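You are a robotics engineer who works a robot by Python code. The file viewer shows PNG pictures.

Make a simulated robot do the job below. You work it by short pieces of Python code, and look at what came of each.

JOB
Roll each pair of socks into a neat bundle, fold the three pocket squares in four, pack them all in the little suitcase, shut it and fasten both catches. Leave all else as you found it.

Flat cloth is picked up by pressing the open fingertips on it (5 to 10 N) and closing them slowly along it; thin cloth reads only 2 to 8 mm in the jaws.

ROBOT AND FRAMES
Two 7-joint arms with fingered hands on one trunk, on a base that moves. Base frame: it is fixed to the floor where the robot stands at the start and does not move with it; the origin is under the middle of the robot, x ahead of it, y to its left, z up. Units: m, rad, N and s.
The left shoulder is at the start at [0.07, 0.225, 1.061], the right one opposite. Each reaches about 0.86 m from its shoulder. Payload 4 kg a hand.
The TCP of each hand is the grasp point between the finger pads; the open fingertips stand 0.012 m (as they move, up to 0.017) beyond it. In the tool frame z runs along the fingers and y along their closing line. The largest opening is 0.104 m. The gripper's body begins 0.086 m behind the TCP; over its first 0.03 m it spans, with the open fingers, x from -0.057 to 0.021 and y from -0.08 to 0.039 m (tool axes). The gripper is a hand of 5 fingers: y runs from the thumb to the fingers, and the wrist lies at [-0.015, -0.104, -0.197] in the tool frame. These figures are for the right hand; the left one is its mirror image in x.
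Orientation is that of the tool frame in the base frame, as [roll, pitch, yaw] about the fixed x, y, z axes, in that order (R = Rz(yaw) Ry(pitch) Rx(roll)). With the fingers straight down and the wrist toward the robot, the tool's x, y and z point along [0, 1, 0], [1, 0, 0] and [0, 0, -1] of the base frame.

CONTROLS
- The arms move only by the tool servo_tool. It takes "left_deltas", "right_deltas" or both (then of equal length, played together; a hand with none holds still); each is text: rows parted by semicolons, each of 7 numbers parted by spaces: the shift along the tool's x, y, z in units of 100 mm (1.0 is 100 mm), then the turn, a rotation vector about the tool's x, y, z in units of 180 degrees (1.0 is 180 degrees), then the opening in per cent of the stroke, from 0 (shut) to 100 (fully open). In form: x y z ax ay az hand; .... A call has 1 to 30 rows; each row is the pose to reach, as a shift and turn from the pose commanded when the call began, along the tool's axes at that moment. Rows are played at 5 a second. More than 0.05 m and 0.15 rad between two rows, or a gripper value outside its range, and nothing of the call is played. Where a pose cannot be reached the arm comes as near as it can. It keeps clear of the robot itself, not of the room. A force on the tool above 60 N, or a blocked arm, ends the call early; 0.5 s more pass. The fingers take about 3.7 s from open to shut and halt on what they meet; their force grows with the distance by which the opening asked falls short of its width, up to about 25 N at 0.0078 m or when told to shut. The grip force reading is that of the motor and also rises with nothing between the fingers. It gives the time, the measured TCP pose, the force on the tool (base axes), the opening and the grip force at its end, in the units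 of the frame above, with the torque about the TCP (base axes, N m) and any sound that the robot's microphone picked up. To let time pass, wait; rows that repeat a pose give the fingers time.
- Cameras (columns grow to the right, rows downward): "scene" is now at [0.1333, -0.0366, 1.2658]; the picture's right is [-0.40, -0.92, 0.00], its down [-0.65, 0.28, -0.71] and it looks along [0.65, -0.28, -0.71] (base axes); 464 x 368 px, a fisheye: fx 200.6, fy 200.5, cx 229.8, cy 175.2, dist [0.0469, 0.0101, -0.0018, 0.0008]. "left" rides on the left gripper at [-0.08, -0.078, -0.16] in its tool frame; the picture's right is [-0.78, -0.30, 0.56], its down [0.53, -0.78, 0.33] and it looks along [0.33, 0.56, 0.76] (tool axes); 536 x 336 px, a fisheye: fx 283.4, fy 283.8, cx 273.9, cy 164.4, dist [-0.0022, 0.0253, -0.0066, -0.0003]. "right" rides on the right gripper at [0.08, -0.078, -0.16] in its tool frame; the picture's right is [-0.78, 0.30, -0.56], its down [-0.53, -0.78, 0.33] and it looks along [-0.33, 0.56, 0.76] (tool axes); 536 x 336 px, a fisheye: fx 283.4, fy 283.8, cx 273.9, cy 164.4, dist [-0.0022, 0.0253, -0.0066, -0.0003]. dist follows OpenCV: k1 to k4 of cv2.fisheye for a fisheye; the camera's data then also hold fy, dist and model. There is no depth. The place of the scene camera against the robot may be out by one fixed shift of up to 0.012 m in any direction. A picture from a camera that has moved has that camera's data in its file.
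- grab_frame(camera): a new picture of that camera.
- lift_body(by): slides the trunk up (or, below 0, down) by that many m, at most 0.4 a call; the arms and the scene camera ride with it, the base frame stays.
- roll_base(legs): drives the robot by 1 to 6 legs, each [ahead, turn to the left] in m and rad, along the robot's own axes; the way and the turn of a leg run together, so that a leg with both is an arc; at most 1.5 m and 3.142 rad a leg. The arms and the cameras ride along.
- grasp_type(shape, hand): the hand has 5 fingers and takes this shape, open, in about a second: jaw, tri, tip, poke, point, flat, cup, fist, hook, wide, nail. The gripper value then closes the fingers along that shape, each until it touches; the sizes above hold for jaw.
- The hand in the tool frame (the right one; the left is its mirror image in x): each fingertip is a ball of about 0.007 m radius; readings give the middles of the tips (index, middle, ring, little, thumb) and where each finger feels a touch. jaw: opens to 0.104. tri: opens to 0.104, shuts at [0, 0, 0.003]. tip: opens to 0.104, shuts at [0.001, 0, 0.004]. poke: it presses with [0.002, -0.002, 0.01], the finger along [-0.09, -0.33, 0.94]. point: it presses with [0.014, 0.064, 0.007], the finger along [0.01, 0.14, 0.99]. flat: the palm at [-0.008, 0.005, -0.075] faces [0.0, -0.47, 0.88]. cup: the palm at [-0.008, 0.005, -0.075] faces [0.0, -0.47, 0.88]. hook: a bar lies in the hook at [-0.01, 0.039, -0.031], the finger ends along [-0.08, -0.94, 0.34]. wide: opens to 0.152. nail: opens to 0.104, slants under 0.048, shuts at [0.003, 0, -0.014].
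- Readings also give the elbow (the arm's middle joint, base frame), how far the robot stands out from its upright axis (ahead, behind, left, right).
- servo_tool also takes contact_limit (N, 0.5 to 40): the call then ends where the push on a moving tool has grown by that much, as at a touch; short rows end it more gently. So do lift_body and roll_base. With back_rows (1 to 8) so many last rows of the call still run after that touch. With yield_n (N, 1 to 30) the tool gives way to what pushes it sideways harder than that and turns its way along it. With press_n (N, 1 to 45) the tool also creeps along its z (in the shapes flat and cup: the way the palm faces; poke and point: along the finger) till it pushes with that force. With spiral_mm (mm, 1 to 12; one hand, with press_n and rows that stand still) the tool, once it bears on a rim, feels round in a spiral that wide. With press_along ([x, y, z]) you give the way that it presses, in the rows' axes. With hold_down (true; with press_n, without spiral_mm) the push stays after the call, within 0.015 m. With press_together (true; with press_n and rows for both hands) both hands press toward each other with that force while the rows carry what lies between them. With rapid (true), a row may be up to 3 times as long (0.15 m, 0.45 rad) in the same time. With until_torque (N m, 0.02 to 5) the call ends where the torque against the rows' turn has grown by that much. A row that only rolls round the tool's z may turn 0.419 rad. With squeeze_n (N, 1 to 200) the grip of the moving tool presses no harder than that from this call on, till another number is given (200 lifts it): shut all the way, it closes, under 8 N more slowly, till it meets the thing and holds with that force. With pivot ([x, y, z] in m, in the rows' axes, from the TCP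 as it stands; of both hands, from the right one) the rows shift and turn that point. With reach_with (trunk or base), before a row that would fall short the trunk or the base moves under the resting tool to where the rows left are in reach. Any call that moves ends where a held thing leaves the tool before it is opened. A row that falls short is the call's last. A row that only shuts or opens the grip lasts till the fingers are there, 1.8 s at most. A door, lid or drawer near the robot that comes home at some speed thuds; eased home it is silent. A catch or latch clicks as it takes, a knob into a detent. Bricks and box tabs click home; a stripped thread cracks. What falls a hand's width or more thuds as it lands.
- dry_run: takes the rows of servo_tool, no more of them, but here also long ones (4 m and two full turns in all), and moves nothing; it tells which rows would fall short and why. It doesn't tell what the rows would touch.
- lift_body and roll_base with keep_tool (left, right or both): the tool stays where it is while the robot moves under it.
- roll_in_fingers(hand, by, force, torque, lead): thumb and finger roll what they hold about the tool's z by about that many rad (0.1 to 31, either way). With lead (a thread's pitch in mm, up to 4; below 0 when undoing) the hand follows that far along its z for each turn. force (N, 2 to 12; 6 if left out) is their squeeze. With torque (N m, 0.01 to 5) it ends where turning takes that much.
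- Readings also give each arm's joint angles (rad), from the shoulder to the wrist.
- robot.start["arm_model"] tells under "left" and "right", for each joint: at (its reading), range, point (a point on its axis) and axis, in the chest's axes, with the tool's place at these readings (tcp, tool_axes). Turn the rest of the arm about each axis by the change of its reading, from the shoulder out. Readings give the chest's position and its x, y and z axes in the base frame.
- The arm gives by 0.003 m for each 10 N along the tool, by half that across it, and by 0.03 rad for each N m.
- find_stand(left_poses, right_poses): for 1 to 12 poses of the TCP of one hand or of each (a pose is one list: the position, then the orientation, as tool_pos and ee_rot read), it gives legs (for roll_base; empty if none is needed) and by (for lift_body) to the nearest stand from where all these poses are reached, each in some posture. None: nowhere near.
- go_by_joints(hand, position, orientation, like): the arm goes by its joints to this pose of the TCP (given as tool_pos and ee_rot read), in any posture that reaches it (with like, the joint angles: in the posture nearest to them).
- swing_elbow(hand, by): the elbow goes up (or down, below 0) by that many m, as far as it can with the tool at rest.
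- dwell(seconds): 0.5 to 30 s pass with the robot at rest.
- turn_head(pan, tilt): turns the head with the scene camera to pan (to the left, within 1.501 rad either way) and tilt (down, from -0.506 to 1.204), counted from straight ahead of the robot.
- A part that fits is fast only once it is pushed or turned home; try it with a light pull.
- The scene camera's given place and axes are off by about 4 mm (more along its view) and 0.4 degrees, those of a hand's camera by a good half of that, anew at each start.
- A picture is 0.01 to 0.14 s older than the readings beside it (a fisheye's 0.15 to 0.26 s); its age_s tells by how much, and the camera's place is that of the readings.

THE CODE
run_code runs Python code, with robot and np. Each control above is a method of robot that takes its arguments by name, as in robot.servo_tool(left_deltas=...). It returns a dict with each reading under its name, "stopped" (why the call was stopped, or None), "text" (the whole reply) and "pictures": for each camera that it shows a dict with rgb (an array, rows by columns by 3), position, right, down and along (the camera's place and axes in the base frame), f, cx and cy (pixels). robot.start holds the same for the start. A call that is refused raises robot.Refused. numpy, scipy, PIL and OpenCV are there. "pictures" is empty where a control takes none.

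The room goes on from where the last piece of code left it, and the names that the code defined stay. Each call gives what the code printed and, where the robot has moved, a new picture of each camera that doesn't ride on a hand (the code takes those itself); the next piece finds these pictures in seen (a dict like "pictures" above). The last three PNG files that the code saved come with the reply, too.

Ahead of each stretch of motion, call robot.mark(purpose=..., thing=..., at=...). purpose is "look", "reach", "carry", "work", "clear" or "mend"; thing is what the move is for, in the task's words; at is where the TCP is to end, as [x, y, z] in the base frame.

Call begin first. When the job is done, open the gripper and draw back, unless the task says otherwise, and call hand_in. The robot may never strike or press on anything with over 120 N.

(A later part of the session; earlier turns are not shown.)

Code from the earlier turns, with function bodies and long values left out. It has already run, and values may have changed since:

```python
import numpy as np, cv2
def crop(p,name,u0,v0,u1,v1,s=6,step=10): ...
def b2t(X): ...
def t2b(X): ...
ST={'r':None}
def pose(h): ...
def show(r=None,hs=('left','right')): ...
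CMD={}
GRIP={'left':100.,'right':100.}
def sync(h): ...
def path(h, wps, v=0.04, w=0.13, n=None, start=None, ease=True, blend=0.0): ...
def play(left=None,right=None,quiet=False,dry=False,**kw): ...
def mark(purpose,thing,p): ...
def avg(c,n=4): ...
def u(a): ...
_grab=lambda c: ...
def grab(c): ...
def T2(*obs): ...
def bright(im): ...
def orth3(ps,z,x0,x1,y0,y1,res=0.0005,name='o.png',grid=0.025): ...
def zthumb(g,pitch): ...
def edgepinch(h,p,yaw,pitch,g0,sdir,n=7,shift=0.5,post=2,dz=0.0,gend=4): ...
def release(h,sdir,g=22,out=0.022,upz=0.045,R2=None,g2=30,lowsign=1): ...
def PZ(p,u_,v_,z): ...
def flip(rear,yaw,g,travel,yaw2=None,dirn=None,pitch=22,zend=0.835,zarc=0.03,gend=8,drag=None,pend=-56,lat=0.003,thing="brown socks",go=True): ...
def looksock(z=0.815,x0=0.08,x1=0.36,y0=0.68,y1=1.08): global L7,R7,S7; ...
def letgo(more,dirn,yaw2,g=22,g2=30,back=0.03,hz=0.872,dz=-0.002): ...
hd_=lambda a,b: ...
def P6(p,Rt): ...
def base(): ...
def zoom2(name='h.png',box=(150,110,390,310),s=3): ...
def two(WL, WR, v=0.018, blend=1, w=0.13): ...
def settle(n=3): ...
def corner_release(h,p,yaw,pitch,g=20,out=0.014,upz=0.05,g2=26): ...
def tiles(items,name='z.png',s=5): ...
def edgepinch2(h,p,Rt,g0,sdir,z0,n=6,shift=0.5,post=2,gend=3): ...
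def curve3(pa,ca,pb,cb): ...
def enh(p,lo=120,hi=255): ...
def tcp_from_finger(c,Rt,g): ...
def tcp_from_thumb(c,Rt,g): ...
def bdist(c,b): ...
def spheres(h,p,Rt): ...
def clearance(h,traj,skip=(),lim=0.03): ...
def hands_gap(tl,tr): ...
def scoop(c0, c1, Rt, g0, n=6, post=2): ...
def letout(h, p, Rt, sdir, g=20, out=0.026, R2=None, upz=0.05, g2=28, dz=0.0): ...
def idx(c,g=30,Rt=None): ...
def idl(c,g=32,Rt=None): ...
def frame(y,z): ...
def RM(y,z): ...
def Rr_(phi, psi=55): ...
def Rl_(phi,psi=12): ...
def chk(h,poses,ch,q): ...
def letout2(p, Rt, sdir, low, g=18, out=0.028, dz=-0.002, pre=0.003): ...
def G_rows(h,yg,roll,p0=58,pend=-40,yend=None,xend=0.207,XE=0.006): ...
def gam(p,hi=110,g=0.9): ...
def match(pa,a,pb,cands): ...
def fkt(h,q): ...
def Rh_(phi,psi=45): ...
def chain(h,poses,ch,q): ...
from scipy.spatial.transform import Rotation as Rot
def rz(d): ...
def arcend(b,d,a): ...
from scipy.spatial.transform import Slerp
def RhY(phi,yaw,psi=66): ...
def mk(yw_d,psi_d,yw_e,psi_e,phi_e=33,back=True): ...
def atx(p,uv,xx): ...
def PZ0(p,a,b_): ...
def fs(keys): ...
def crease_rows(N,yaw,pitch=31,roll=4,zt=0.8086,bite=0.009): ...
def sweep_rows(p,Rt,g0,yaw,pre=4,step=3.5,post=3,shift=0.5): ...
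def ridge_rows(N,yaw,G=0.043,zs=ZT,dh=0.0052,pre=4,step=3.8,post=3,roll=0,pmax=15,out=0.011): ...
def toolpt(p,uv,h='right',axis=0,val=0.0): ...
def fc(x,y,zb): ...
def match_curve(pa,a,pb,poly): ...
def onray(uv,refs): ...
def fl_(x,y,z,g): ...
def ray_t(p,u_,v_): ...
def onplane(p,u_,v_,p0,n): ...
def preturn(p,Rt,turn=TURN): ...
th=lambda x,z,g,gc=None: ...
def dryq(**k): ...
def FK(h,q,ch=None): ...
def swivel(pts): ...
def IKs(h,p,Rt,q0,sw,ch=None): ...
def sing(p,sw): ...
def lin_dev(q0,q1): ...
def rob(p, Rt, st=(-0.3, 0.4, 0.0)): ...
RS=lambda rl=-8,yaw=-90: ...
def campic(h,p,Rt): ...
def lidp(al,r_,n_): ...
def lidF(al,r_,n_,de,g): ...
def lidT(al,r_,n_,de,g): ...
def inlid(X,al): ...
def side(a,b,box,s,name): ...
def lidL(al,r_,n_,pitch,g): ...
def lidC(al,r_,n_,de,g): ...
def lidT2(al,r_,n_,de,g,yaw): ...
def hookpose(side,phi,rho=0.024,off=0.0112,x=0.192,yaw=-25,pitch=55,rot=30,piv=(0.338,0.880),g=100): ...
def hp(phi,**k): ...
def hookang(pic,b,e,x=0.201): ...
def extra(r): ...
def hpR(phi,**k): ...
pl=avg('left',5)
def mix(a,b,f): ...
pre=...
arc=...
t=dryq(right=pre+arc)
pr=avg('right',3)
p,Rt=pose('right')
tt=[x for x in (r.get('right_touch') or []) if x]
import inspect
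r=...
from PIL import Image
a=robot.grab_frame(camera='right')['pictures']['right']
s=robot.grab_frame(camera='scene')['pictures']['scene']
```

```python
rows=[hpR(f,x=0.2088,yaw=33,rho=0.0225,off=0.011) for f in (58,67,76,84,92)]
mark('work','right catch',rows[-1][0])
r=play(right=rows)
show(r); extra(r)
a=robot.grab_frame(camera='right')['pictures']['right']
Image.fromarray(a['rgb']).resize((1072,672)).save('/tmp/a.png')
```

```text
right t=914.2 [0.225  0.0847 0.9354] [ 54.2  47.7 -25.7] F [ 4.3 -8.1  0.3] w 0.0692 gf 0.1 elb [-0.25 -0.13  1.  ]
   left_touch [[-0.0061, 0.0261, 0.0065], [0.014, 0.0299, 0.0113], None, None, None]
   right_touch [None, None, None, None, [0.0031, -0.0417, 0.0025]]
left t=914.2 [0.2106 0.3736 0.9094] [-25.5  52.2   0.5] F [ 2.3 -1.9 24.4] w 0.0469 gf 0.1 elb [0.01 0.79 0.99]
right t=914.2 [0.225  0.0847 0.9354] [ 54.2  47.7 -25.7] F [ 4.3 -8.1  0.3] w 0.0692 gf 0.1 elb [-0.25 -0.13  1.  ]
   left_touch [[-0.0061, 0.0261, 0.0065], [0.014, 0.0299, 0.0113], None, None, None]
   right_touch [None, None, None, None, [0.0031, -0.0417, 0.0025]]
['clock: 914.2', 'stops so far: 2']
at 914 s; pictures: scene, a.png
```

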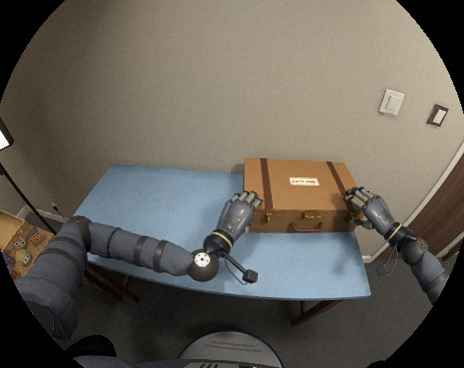

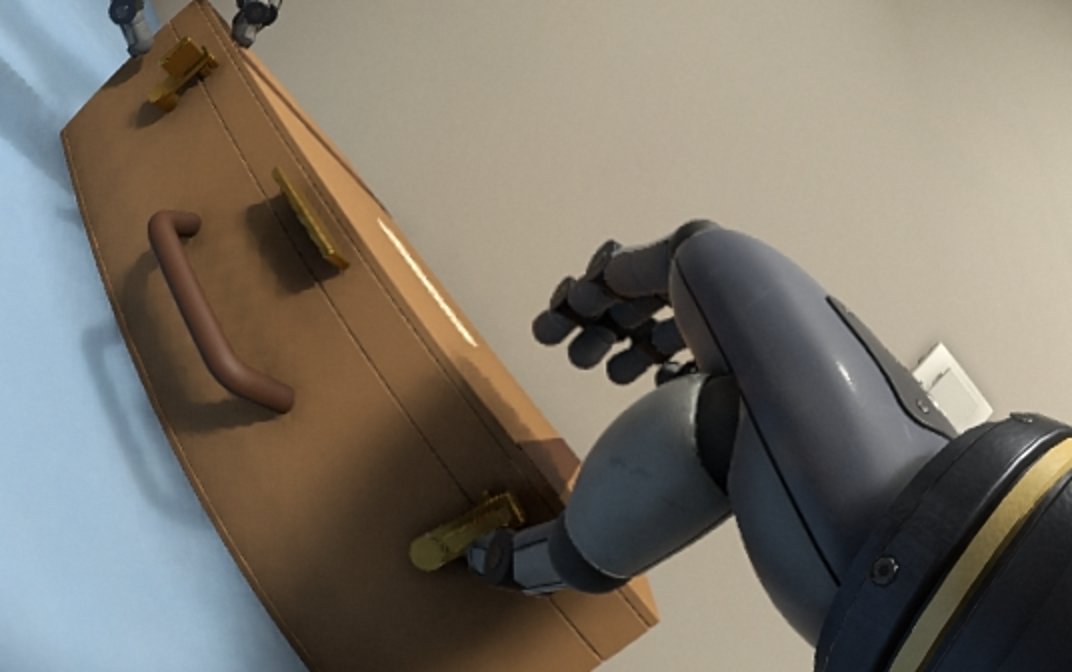

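```python
p0,R0,g0=rows[-1]
rows2=[(p0+np.array([-0.00015*k,0.0022*k,0.0003*k]),R0,g0) for k in range(1,6)]
mark('work','right catch',rows2[-1][0])
r=play(right=rows2)
extra(r)
a=robot.grab_frame(camera='right')['pictures']['right']
Image.fromarray(a['rgb']).resize((1072,672)).save('/tmp/a.png')
```

```text
right t=915.7 [0.2244 0.0908 0.9363] [-0.1  0.  -0.9] F [  2.1 -15.3   0.8] w 0.0709 gf 0.0 elb [-0.25 -0.13  1.  ]
   left_touch [[-0.0054, 0.0261, 0.0071], [0.0121, 0.0287, 0.0106], None, None, None]
   right_touch [None, None, None, None, [0.0007, -0.0422, 0.0041]]
   heard click
['clock: 915.7', 'heard: click', 'stops so far: 2']
at 916 s; pictures: scene, a.png
```

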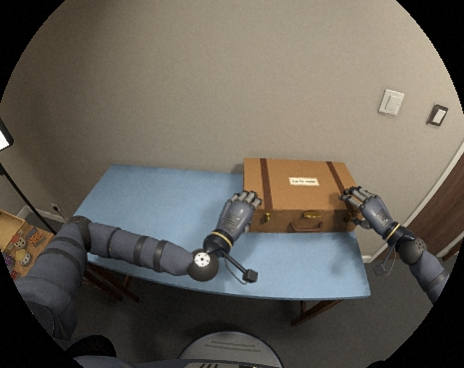

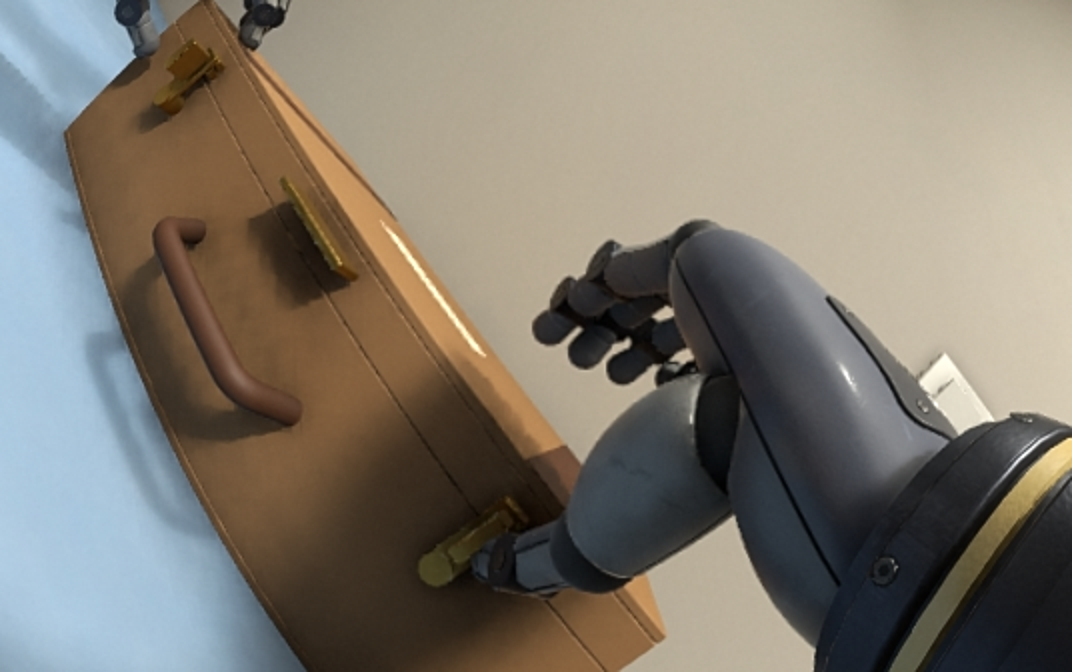

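```python
a=avg('right',4)
crop(a,'/tmp/a.png',190,225,290,305,10,10)
print(type(a), a.keys() if hasattr(a,'keys') else '')
```

```text
<class 'dict'> dict_keys(['position', 'right', 'down', 'along', 'f', 'cx', 'cy', 'fy', 'dist', 'model', 'age_s', 'rgb'])
at 916 s; pictures: a.png
```

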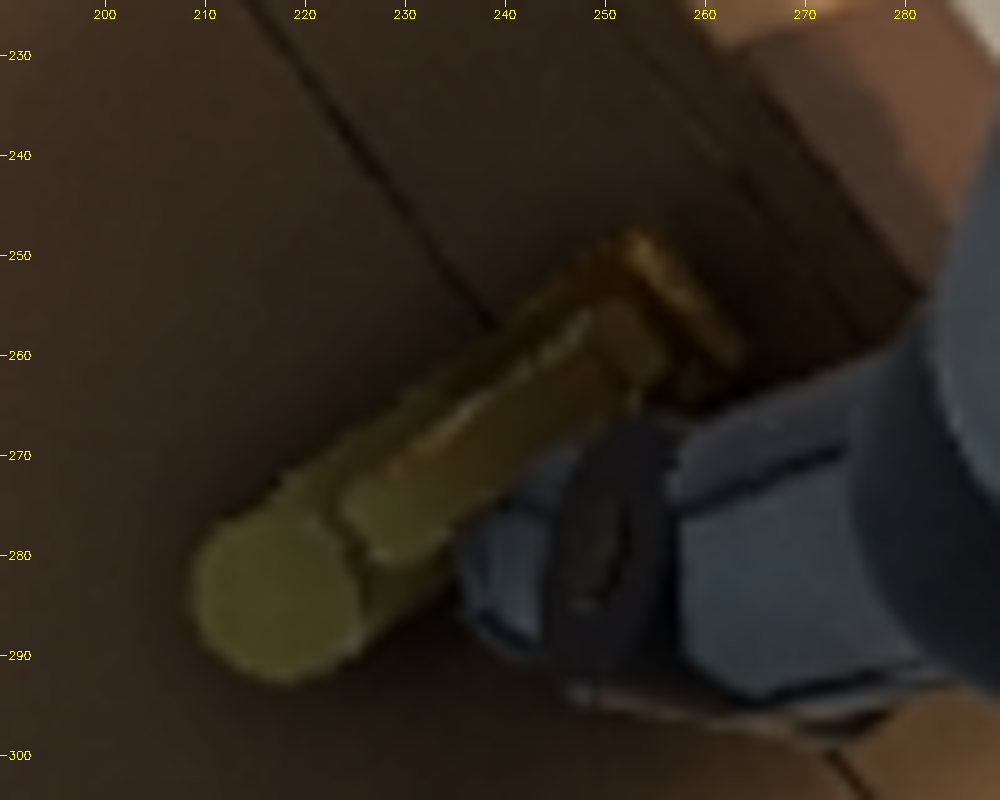

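```python
print(hookang(a,(217,284),(258,255),x=0.217))
print(hookang(a,(217,284),(258,255),x=0.219))
print(hookang(a,(228.5,276),(252,259),x=0.205))
print(pose('right')[0], CMD['right'][0], pose('left')[0], CMD['left'][0])
```

```text
[0.217  0.0735 0.8809] [0.217  0.0733 0.9161] angle 90.3
None
[0.219  0.0736 0.8801] [0.219  0.0734 0.9157] angle 90.3
None
[0.205  0.073  0.8951] [0.205 0.073 0.914] angle 89.8
None
[0.22444256 0.09077416 0.9363    ] [0.22249123 0.09716636 0.93859899] [0.21120651 0.37360919 0.9096    ] [0.20806294 0.3748968  0.9065    ]
at 916 s; pictures: none, as the robot has not moved
```

```python
pr,Rr=CMD['right']; pl,Rl=CMD['left']
A=np.array
tr=[(pr+A([-0.001,-0.009,0]),Rr,66),(pr+A([-0.006,-0.021,0.001]),Rr,68),(pr+A([-0.020,-0.032,0.006]),Rr,73),(pr+A([-0.042,-0.043,0.016]),Rr,79),
    (pr+A([-0.067,-0.054,0.030]),Rr,85),(pr+A([-0.092,-0.064,0.045]),Rr,91),(pr+A([-0.114,-0.073,0.058]),Rr,96),(pr+A([-0.130,-0.080,0.068]),Rr,100),(pr+A([-0.138,-0.083,0.073]),Rr,100)]
tl=[(pl+A([0,0,0.003]),Rl,45),(pl+A([0,0,0.013]),Rl,48),(pl+A([-0.003,0.004,0.030]),Rl,55),(pl+A([-0.012,0.018,0.052]),Rl,63),
    (pl+A([-0.023,0.040,0.075]),Rl,71),(pl+A([-0.034,0.066,0.096]),Rl,79),(pl+A([-0.044,0.092,0.113]),Rl,87),(pl+A([-0.051,0.112,0.125]),Rl,94),(pl+A([-0.054,0.122,0.130]),Rl,100)]
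print(dryq(left=tl,right=tr)); print(tl[-1][0],tr[-1][0])
```

```text
left hand would fall short: row 7, 8, 9 (row 7: joint 4 at its end (1 is at the shoulder); short by 0.01 m and 0.0 rad; the last pose is in reach with the trunk moved by 0.1 m; with reach_with the robot looks for a place from which the rows are in reach)
[0.15406294 0.4968968  1.0365    ] [0.08449123 0.01416636 1.01159899]
at 916 s; pictures: scene
```

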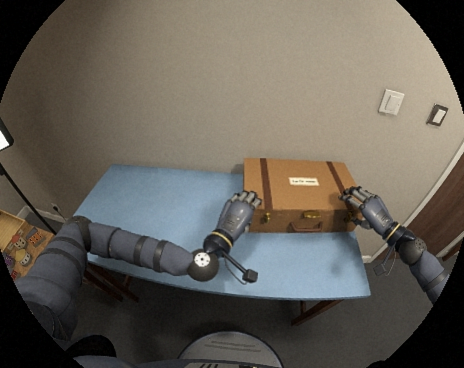

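```python
tl=[(pl+A([0,0,0.003]),Rl,45),(pl+A([0,0,0.013]),Rl,48),(pl+A([-0.002,0.004,0.030]),Rl,55),(pl+A([-0.003,0.018,0.052]),Rl,63),
    (pl+A([-0.002,0.040,0.074]),Rl,71),(pl+A([0.0,0.066,0.093]),Rl,79),(pl+A([0.003,0.092,0.108]),Rl,87),(pl+A([0.005,0.112,0.118]),Rl,94),(pl+A([0.006,0.122,0.122]),Rl,100)]
print(dryq(left=tl,right=tr)); print(tl[-1][0],tr[-1][0])
```

```text
every row is in reach
[0.21406294 0.4968968  1.0285    ] [0.08449123 0.01416636 1.01159899]
at 916 s; pictures: scene
```

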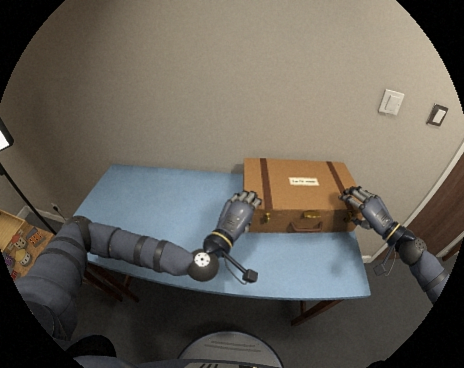

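```python
mark('clear','little suitcase',tr[-1][0])
r=play(left=tl,right=tr)
extra(r)
sync('left'); sync('right')
a=avg('right',4); l=avg('left',4); s=avg('scene',4)
Image.fromarray(np.uint8(a['rgb'])).resize((1072,672)).save('/tmp/a.png')
Image.fromarray(np.uint8(l['rgb'])).resize((1072,672)).save('/tmp/l.png')
crop(s,'/tmp/s.png',230,145,380,250,7,10)
```

```text
left t=918.7 [0.2196 0.496  1.0187] [-58.6 -10.   13.3] F [ 2.6 -1.7  2.6] w 0.0999 gf 0.0 elb [-0.06  0.9   1.09]
right t=918.7 [0.0865 0.0141 1.0118] [ 0.1 -0.1 -0.1] F [ 4.1 -2.5  1.9] w 0.1017 gf 0.0 elb [-0.4  -0.08  1.  ]
['clock: 918.7', 'stops so far: 2']
at 919 s; pictures: scene, a.png, l.png, s.png
```

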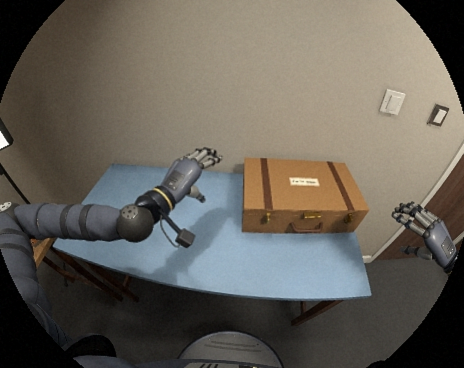

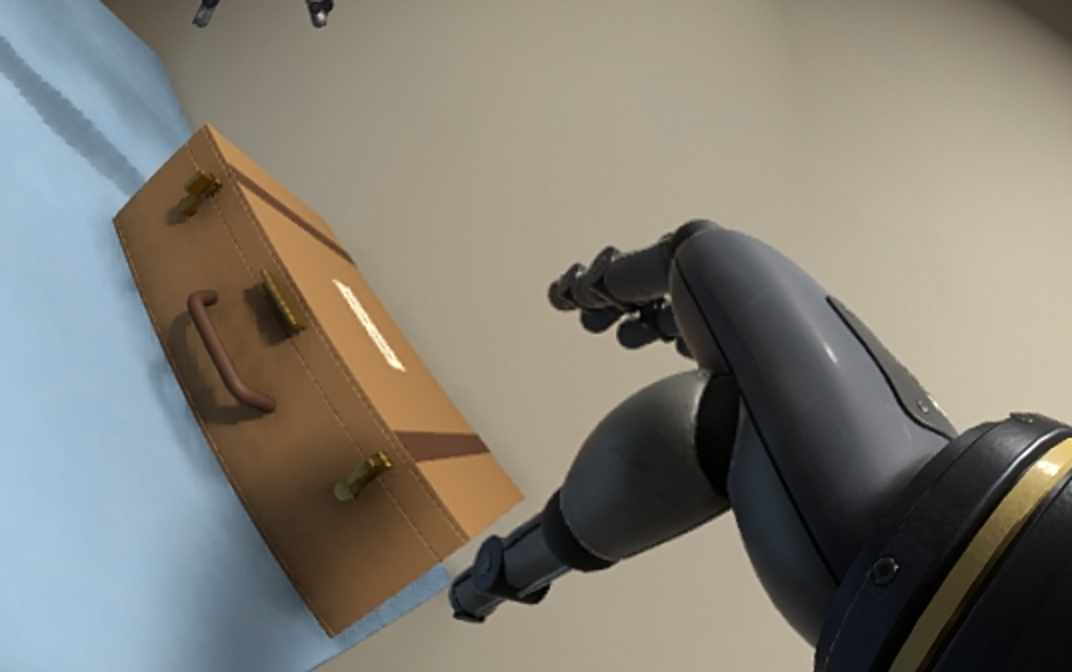

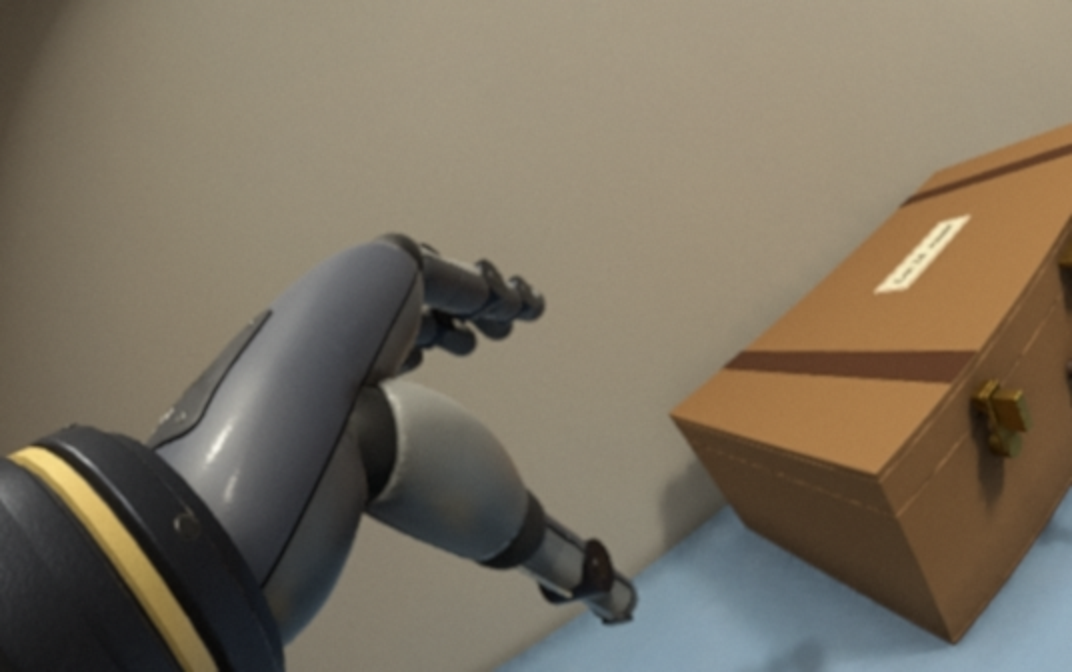

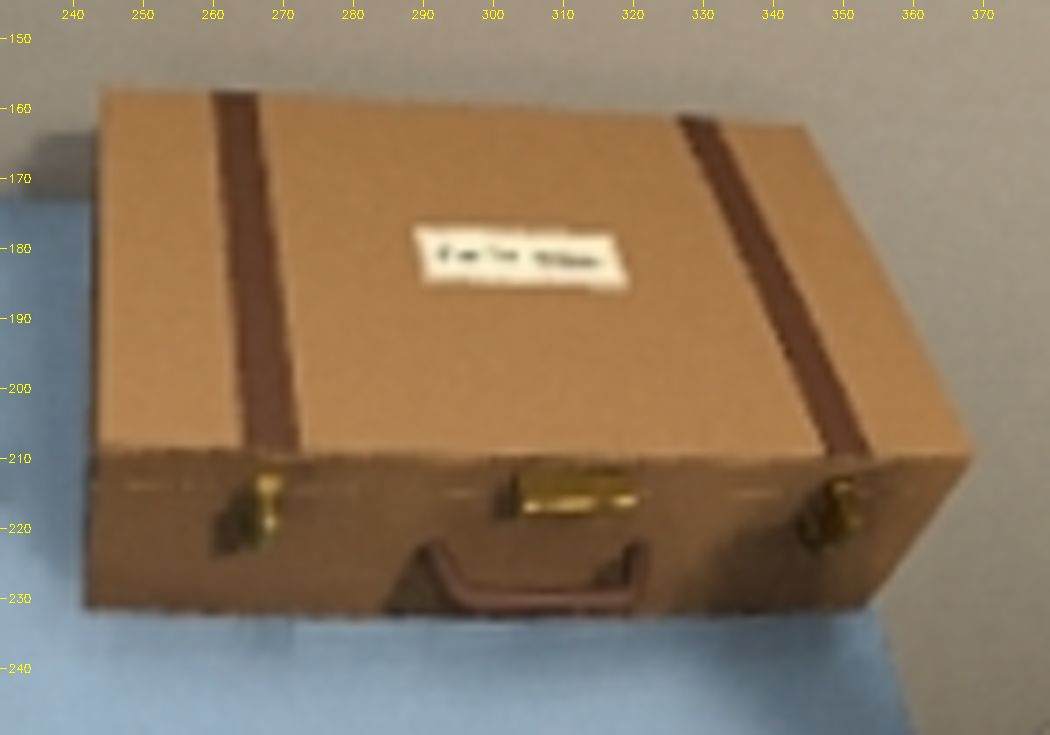

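```python
crop(a,'/tmp/a.png',150,210,215,265,14,5)
crop(l,'/tmp/l.png',470,175,530,240,12,5)
```

```text
at 919 s; pictures: a.png, l.png
```

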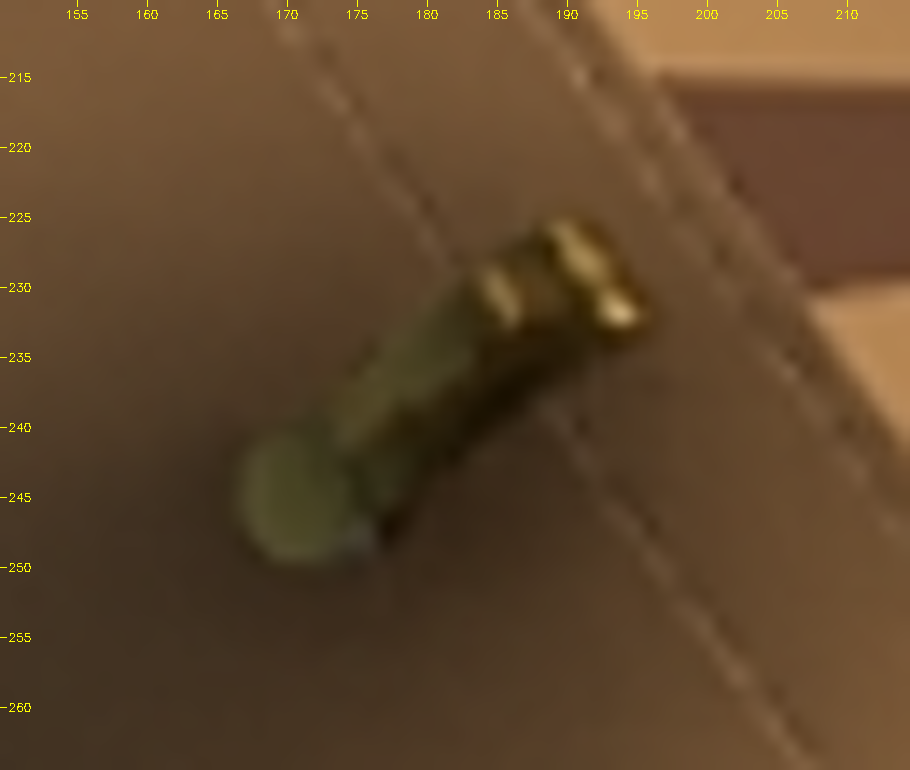

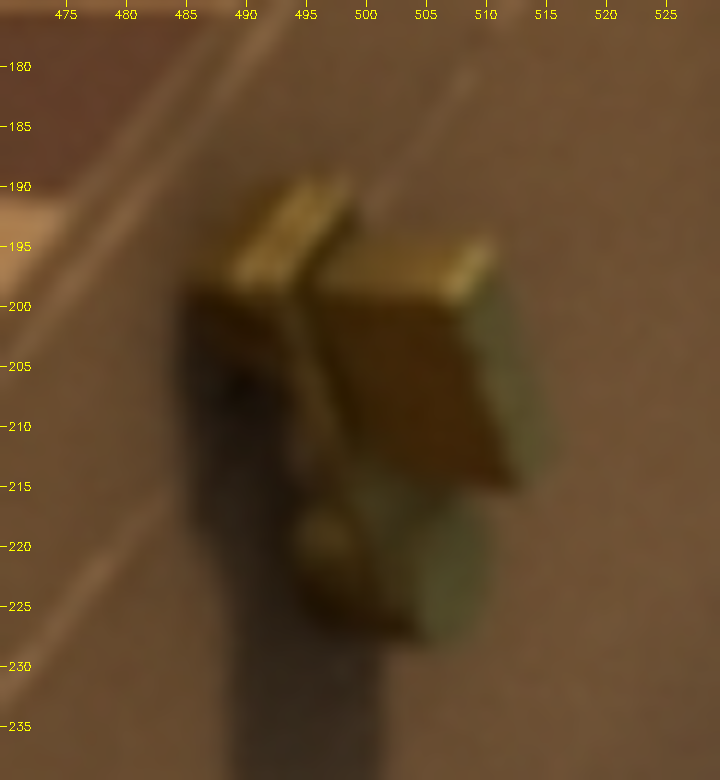

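```python
hookang(a,(175.5,239.5),(184,231.5),x=0.205)
hookang(l,(514,213.5),(509.5,197.5),x=0.187)
hookang(l,(512.5,215.5),(507.5,199.5),x=0.187)
```

```text
[0.205  0.0753 0.8951] [0.205  0.0764 0.9102] angle 85.7
[0.187  0.3379 0.8963] [0.187  0.3366 0.9132] angle 94.5
[0.187  0.3406 0.8964] [0.187  0.3398 0.9137] angle 92.5
at 919 s; pictures: none, as the robot has not moved
```

```python
a=avg('right',10)
import cv2
def proj_t(pic,P):
    Pb=np.array(t2b(np.array(P,float)))
    d=Pb-np.array(pic['position'])
    c=np.array([d@np.array(pic['right']),d@np.array(pic['down']),d@np.array(pic['along'])])
    r_=np.hypot(c[0],c[1]); th=np.arctan2(r_,c[2]); k=pic['dist']
    td=th*(1+k[0]*th**2+k[1]*th**4+k[2]*th**6+k[3]*th**8)
    return np.array([pic['cx']+pic['f']*td*c[0]/r_, pic['cy']+pic['fy']*td*c[1]/r_])
u0,v0,u1,v1,S=155,215,205,260,18
im=np.clip(255*(np.array(a['rgb'],float)[v0:v1,u0:u1]/255)**0.6,0,255).astype(np.uint8)
im=cv2.resize(im,None,fx=S,fy=S,interpolation=cv2.INTER_CUBIC)
for x,col in ((0.205,(255,0,0)),(0.217,(0,255,255))):
    for dy in (-0.003,0.003) if x<0.21 else (-0.007,0.007):
        zs=(0.892,0.914) if x<0.21 else (0.881,0.917)
        q=[(proj_t(a,(x,0.0755+dy,z))-[u0,v0]+0.5)*S for z in zs]
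        cv2.line(im,tuple(np.int32(q[0])),tuple(np.int32(q[1])),col,1)
Image.fromarray(im).save('/tmp/a.png')
hookang(a,(174.5,240),(184.5,231),x=0.205)
hookang(a,(173,239),(183,229.3),x=0.205)
```

```text
[0.205  0.0756 0.8937] [0.205  0.0765 0.9111] angle 86.9
[0.205  0.0777 0.8927] [0.205  0.0793 0.9107] angle 85.0
at 919 s; pictures: a.png
```

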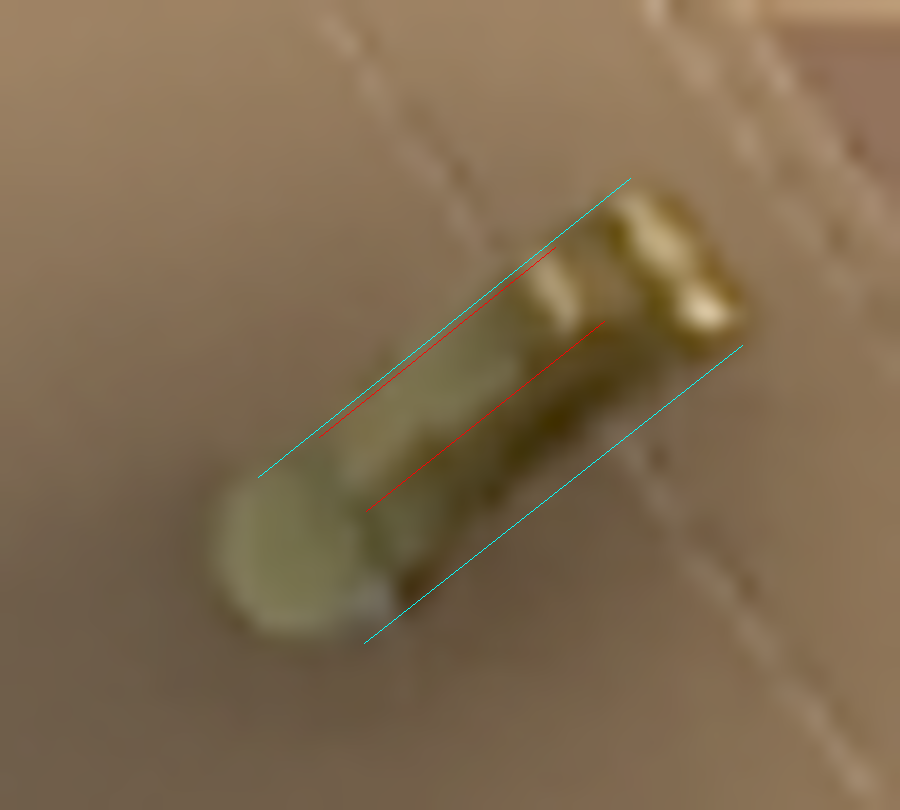

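Request:
hand_in()

```text
Handed in.
```

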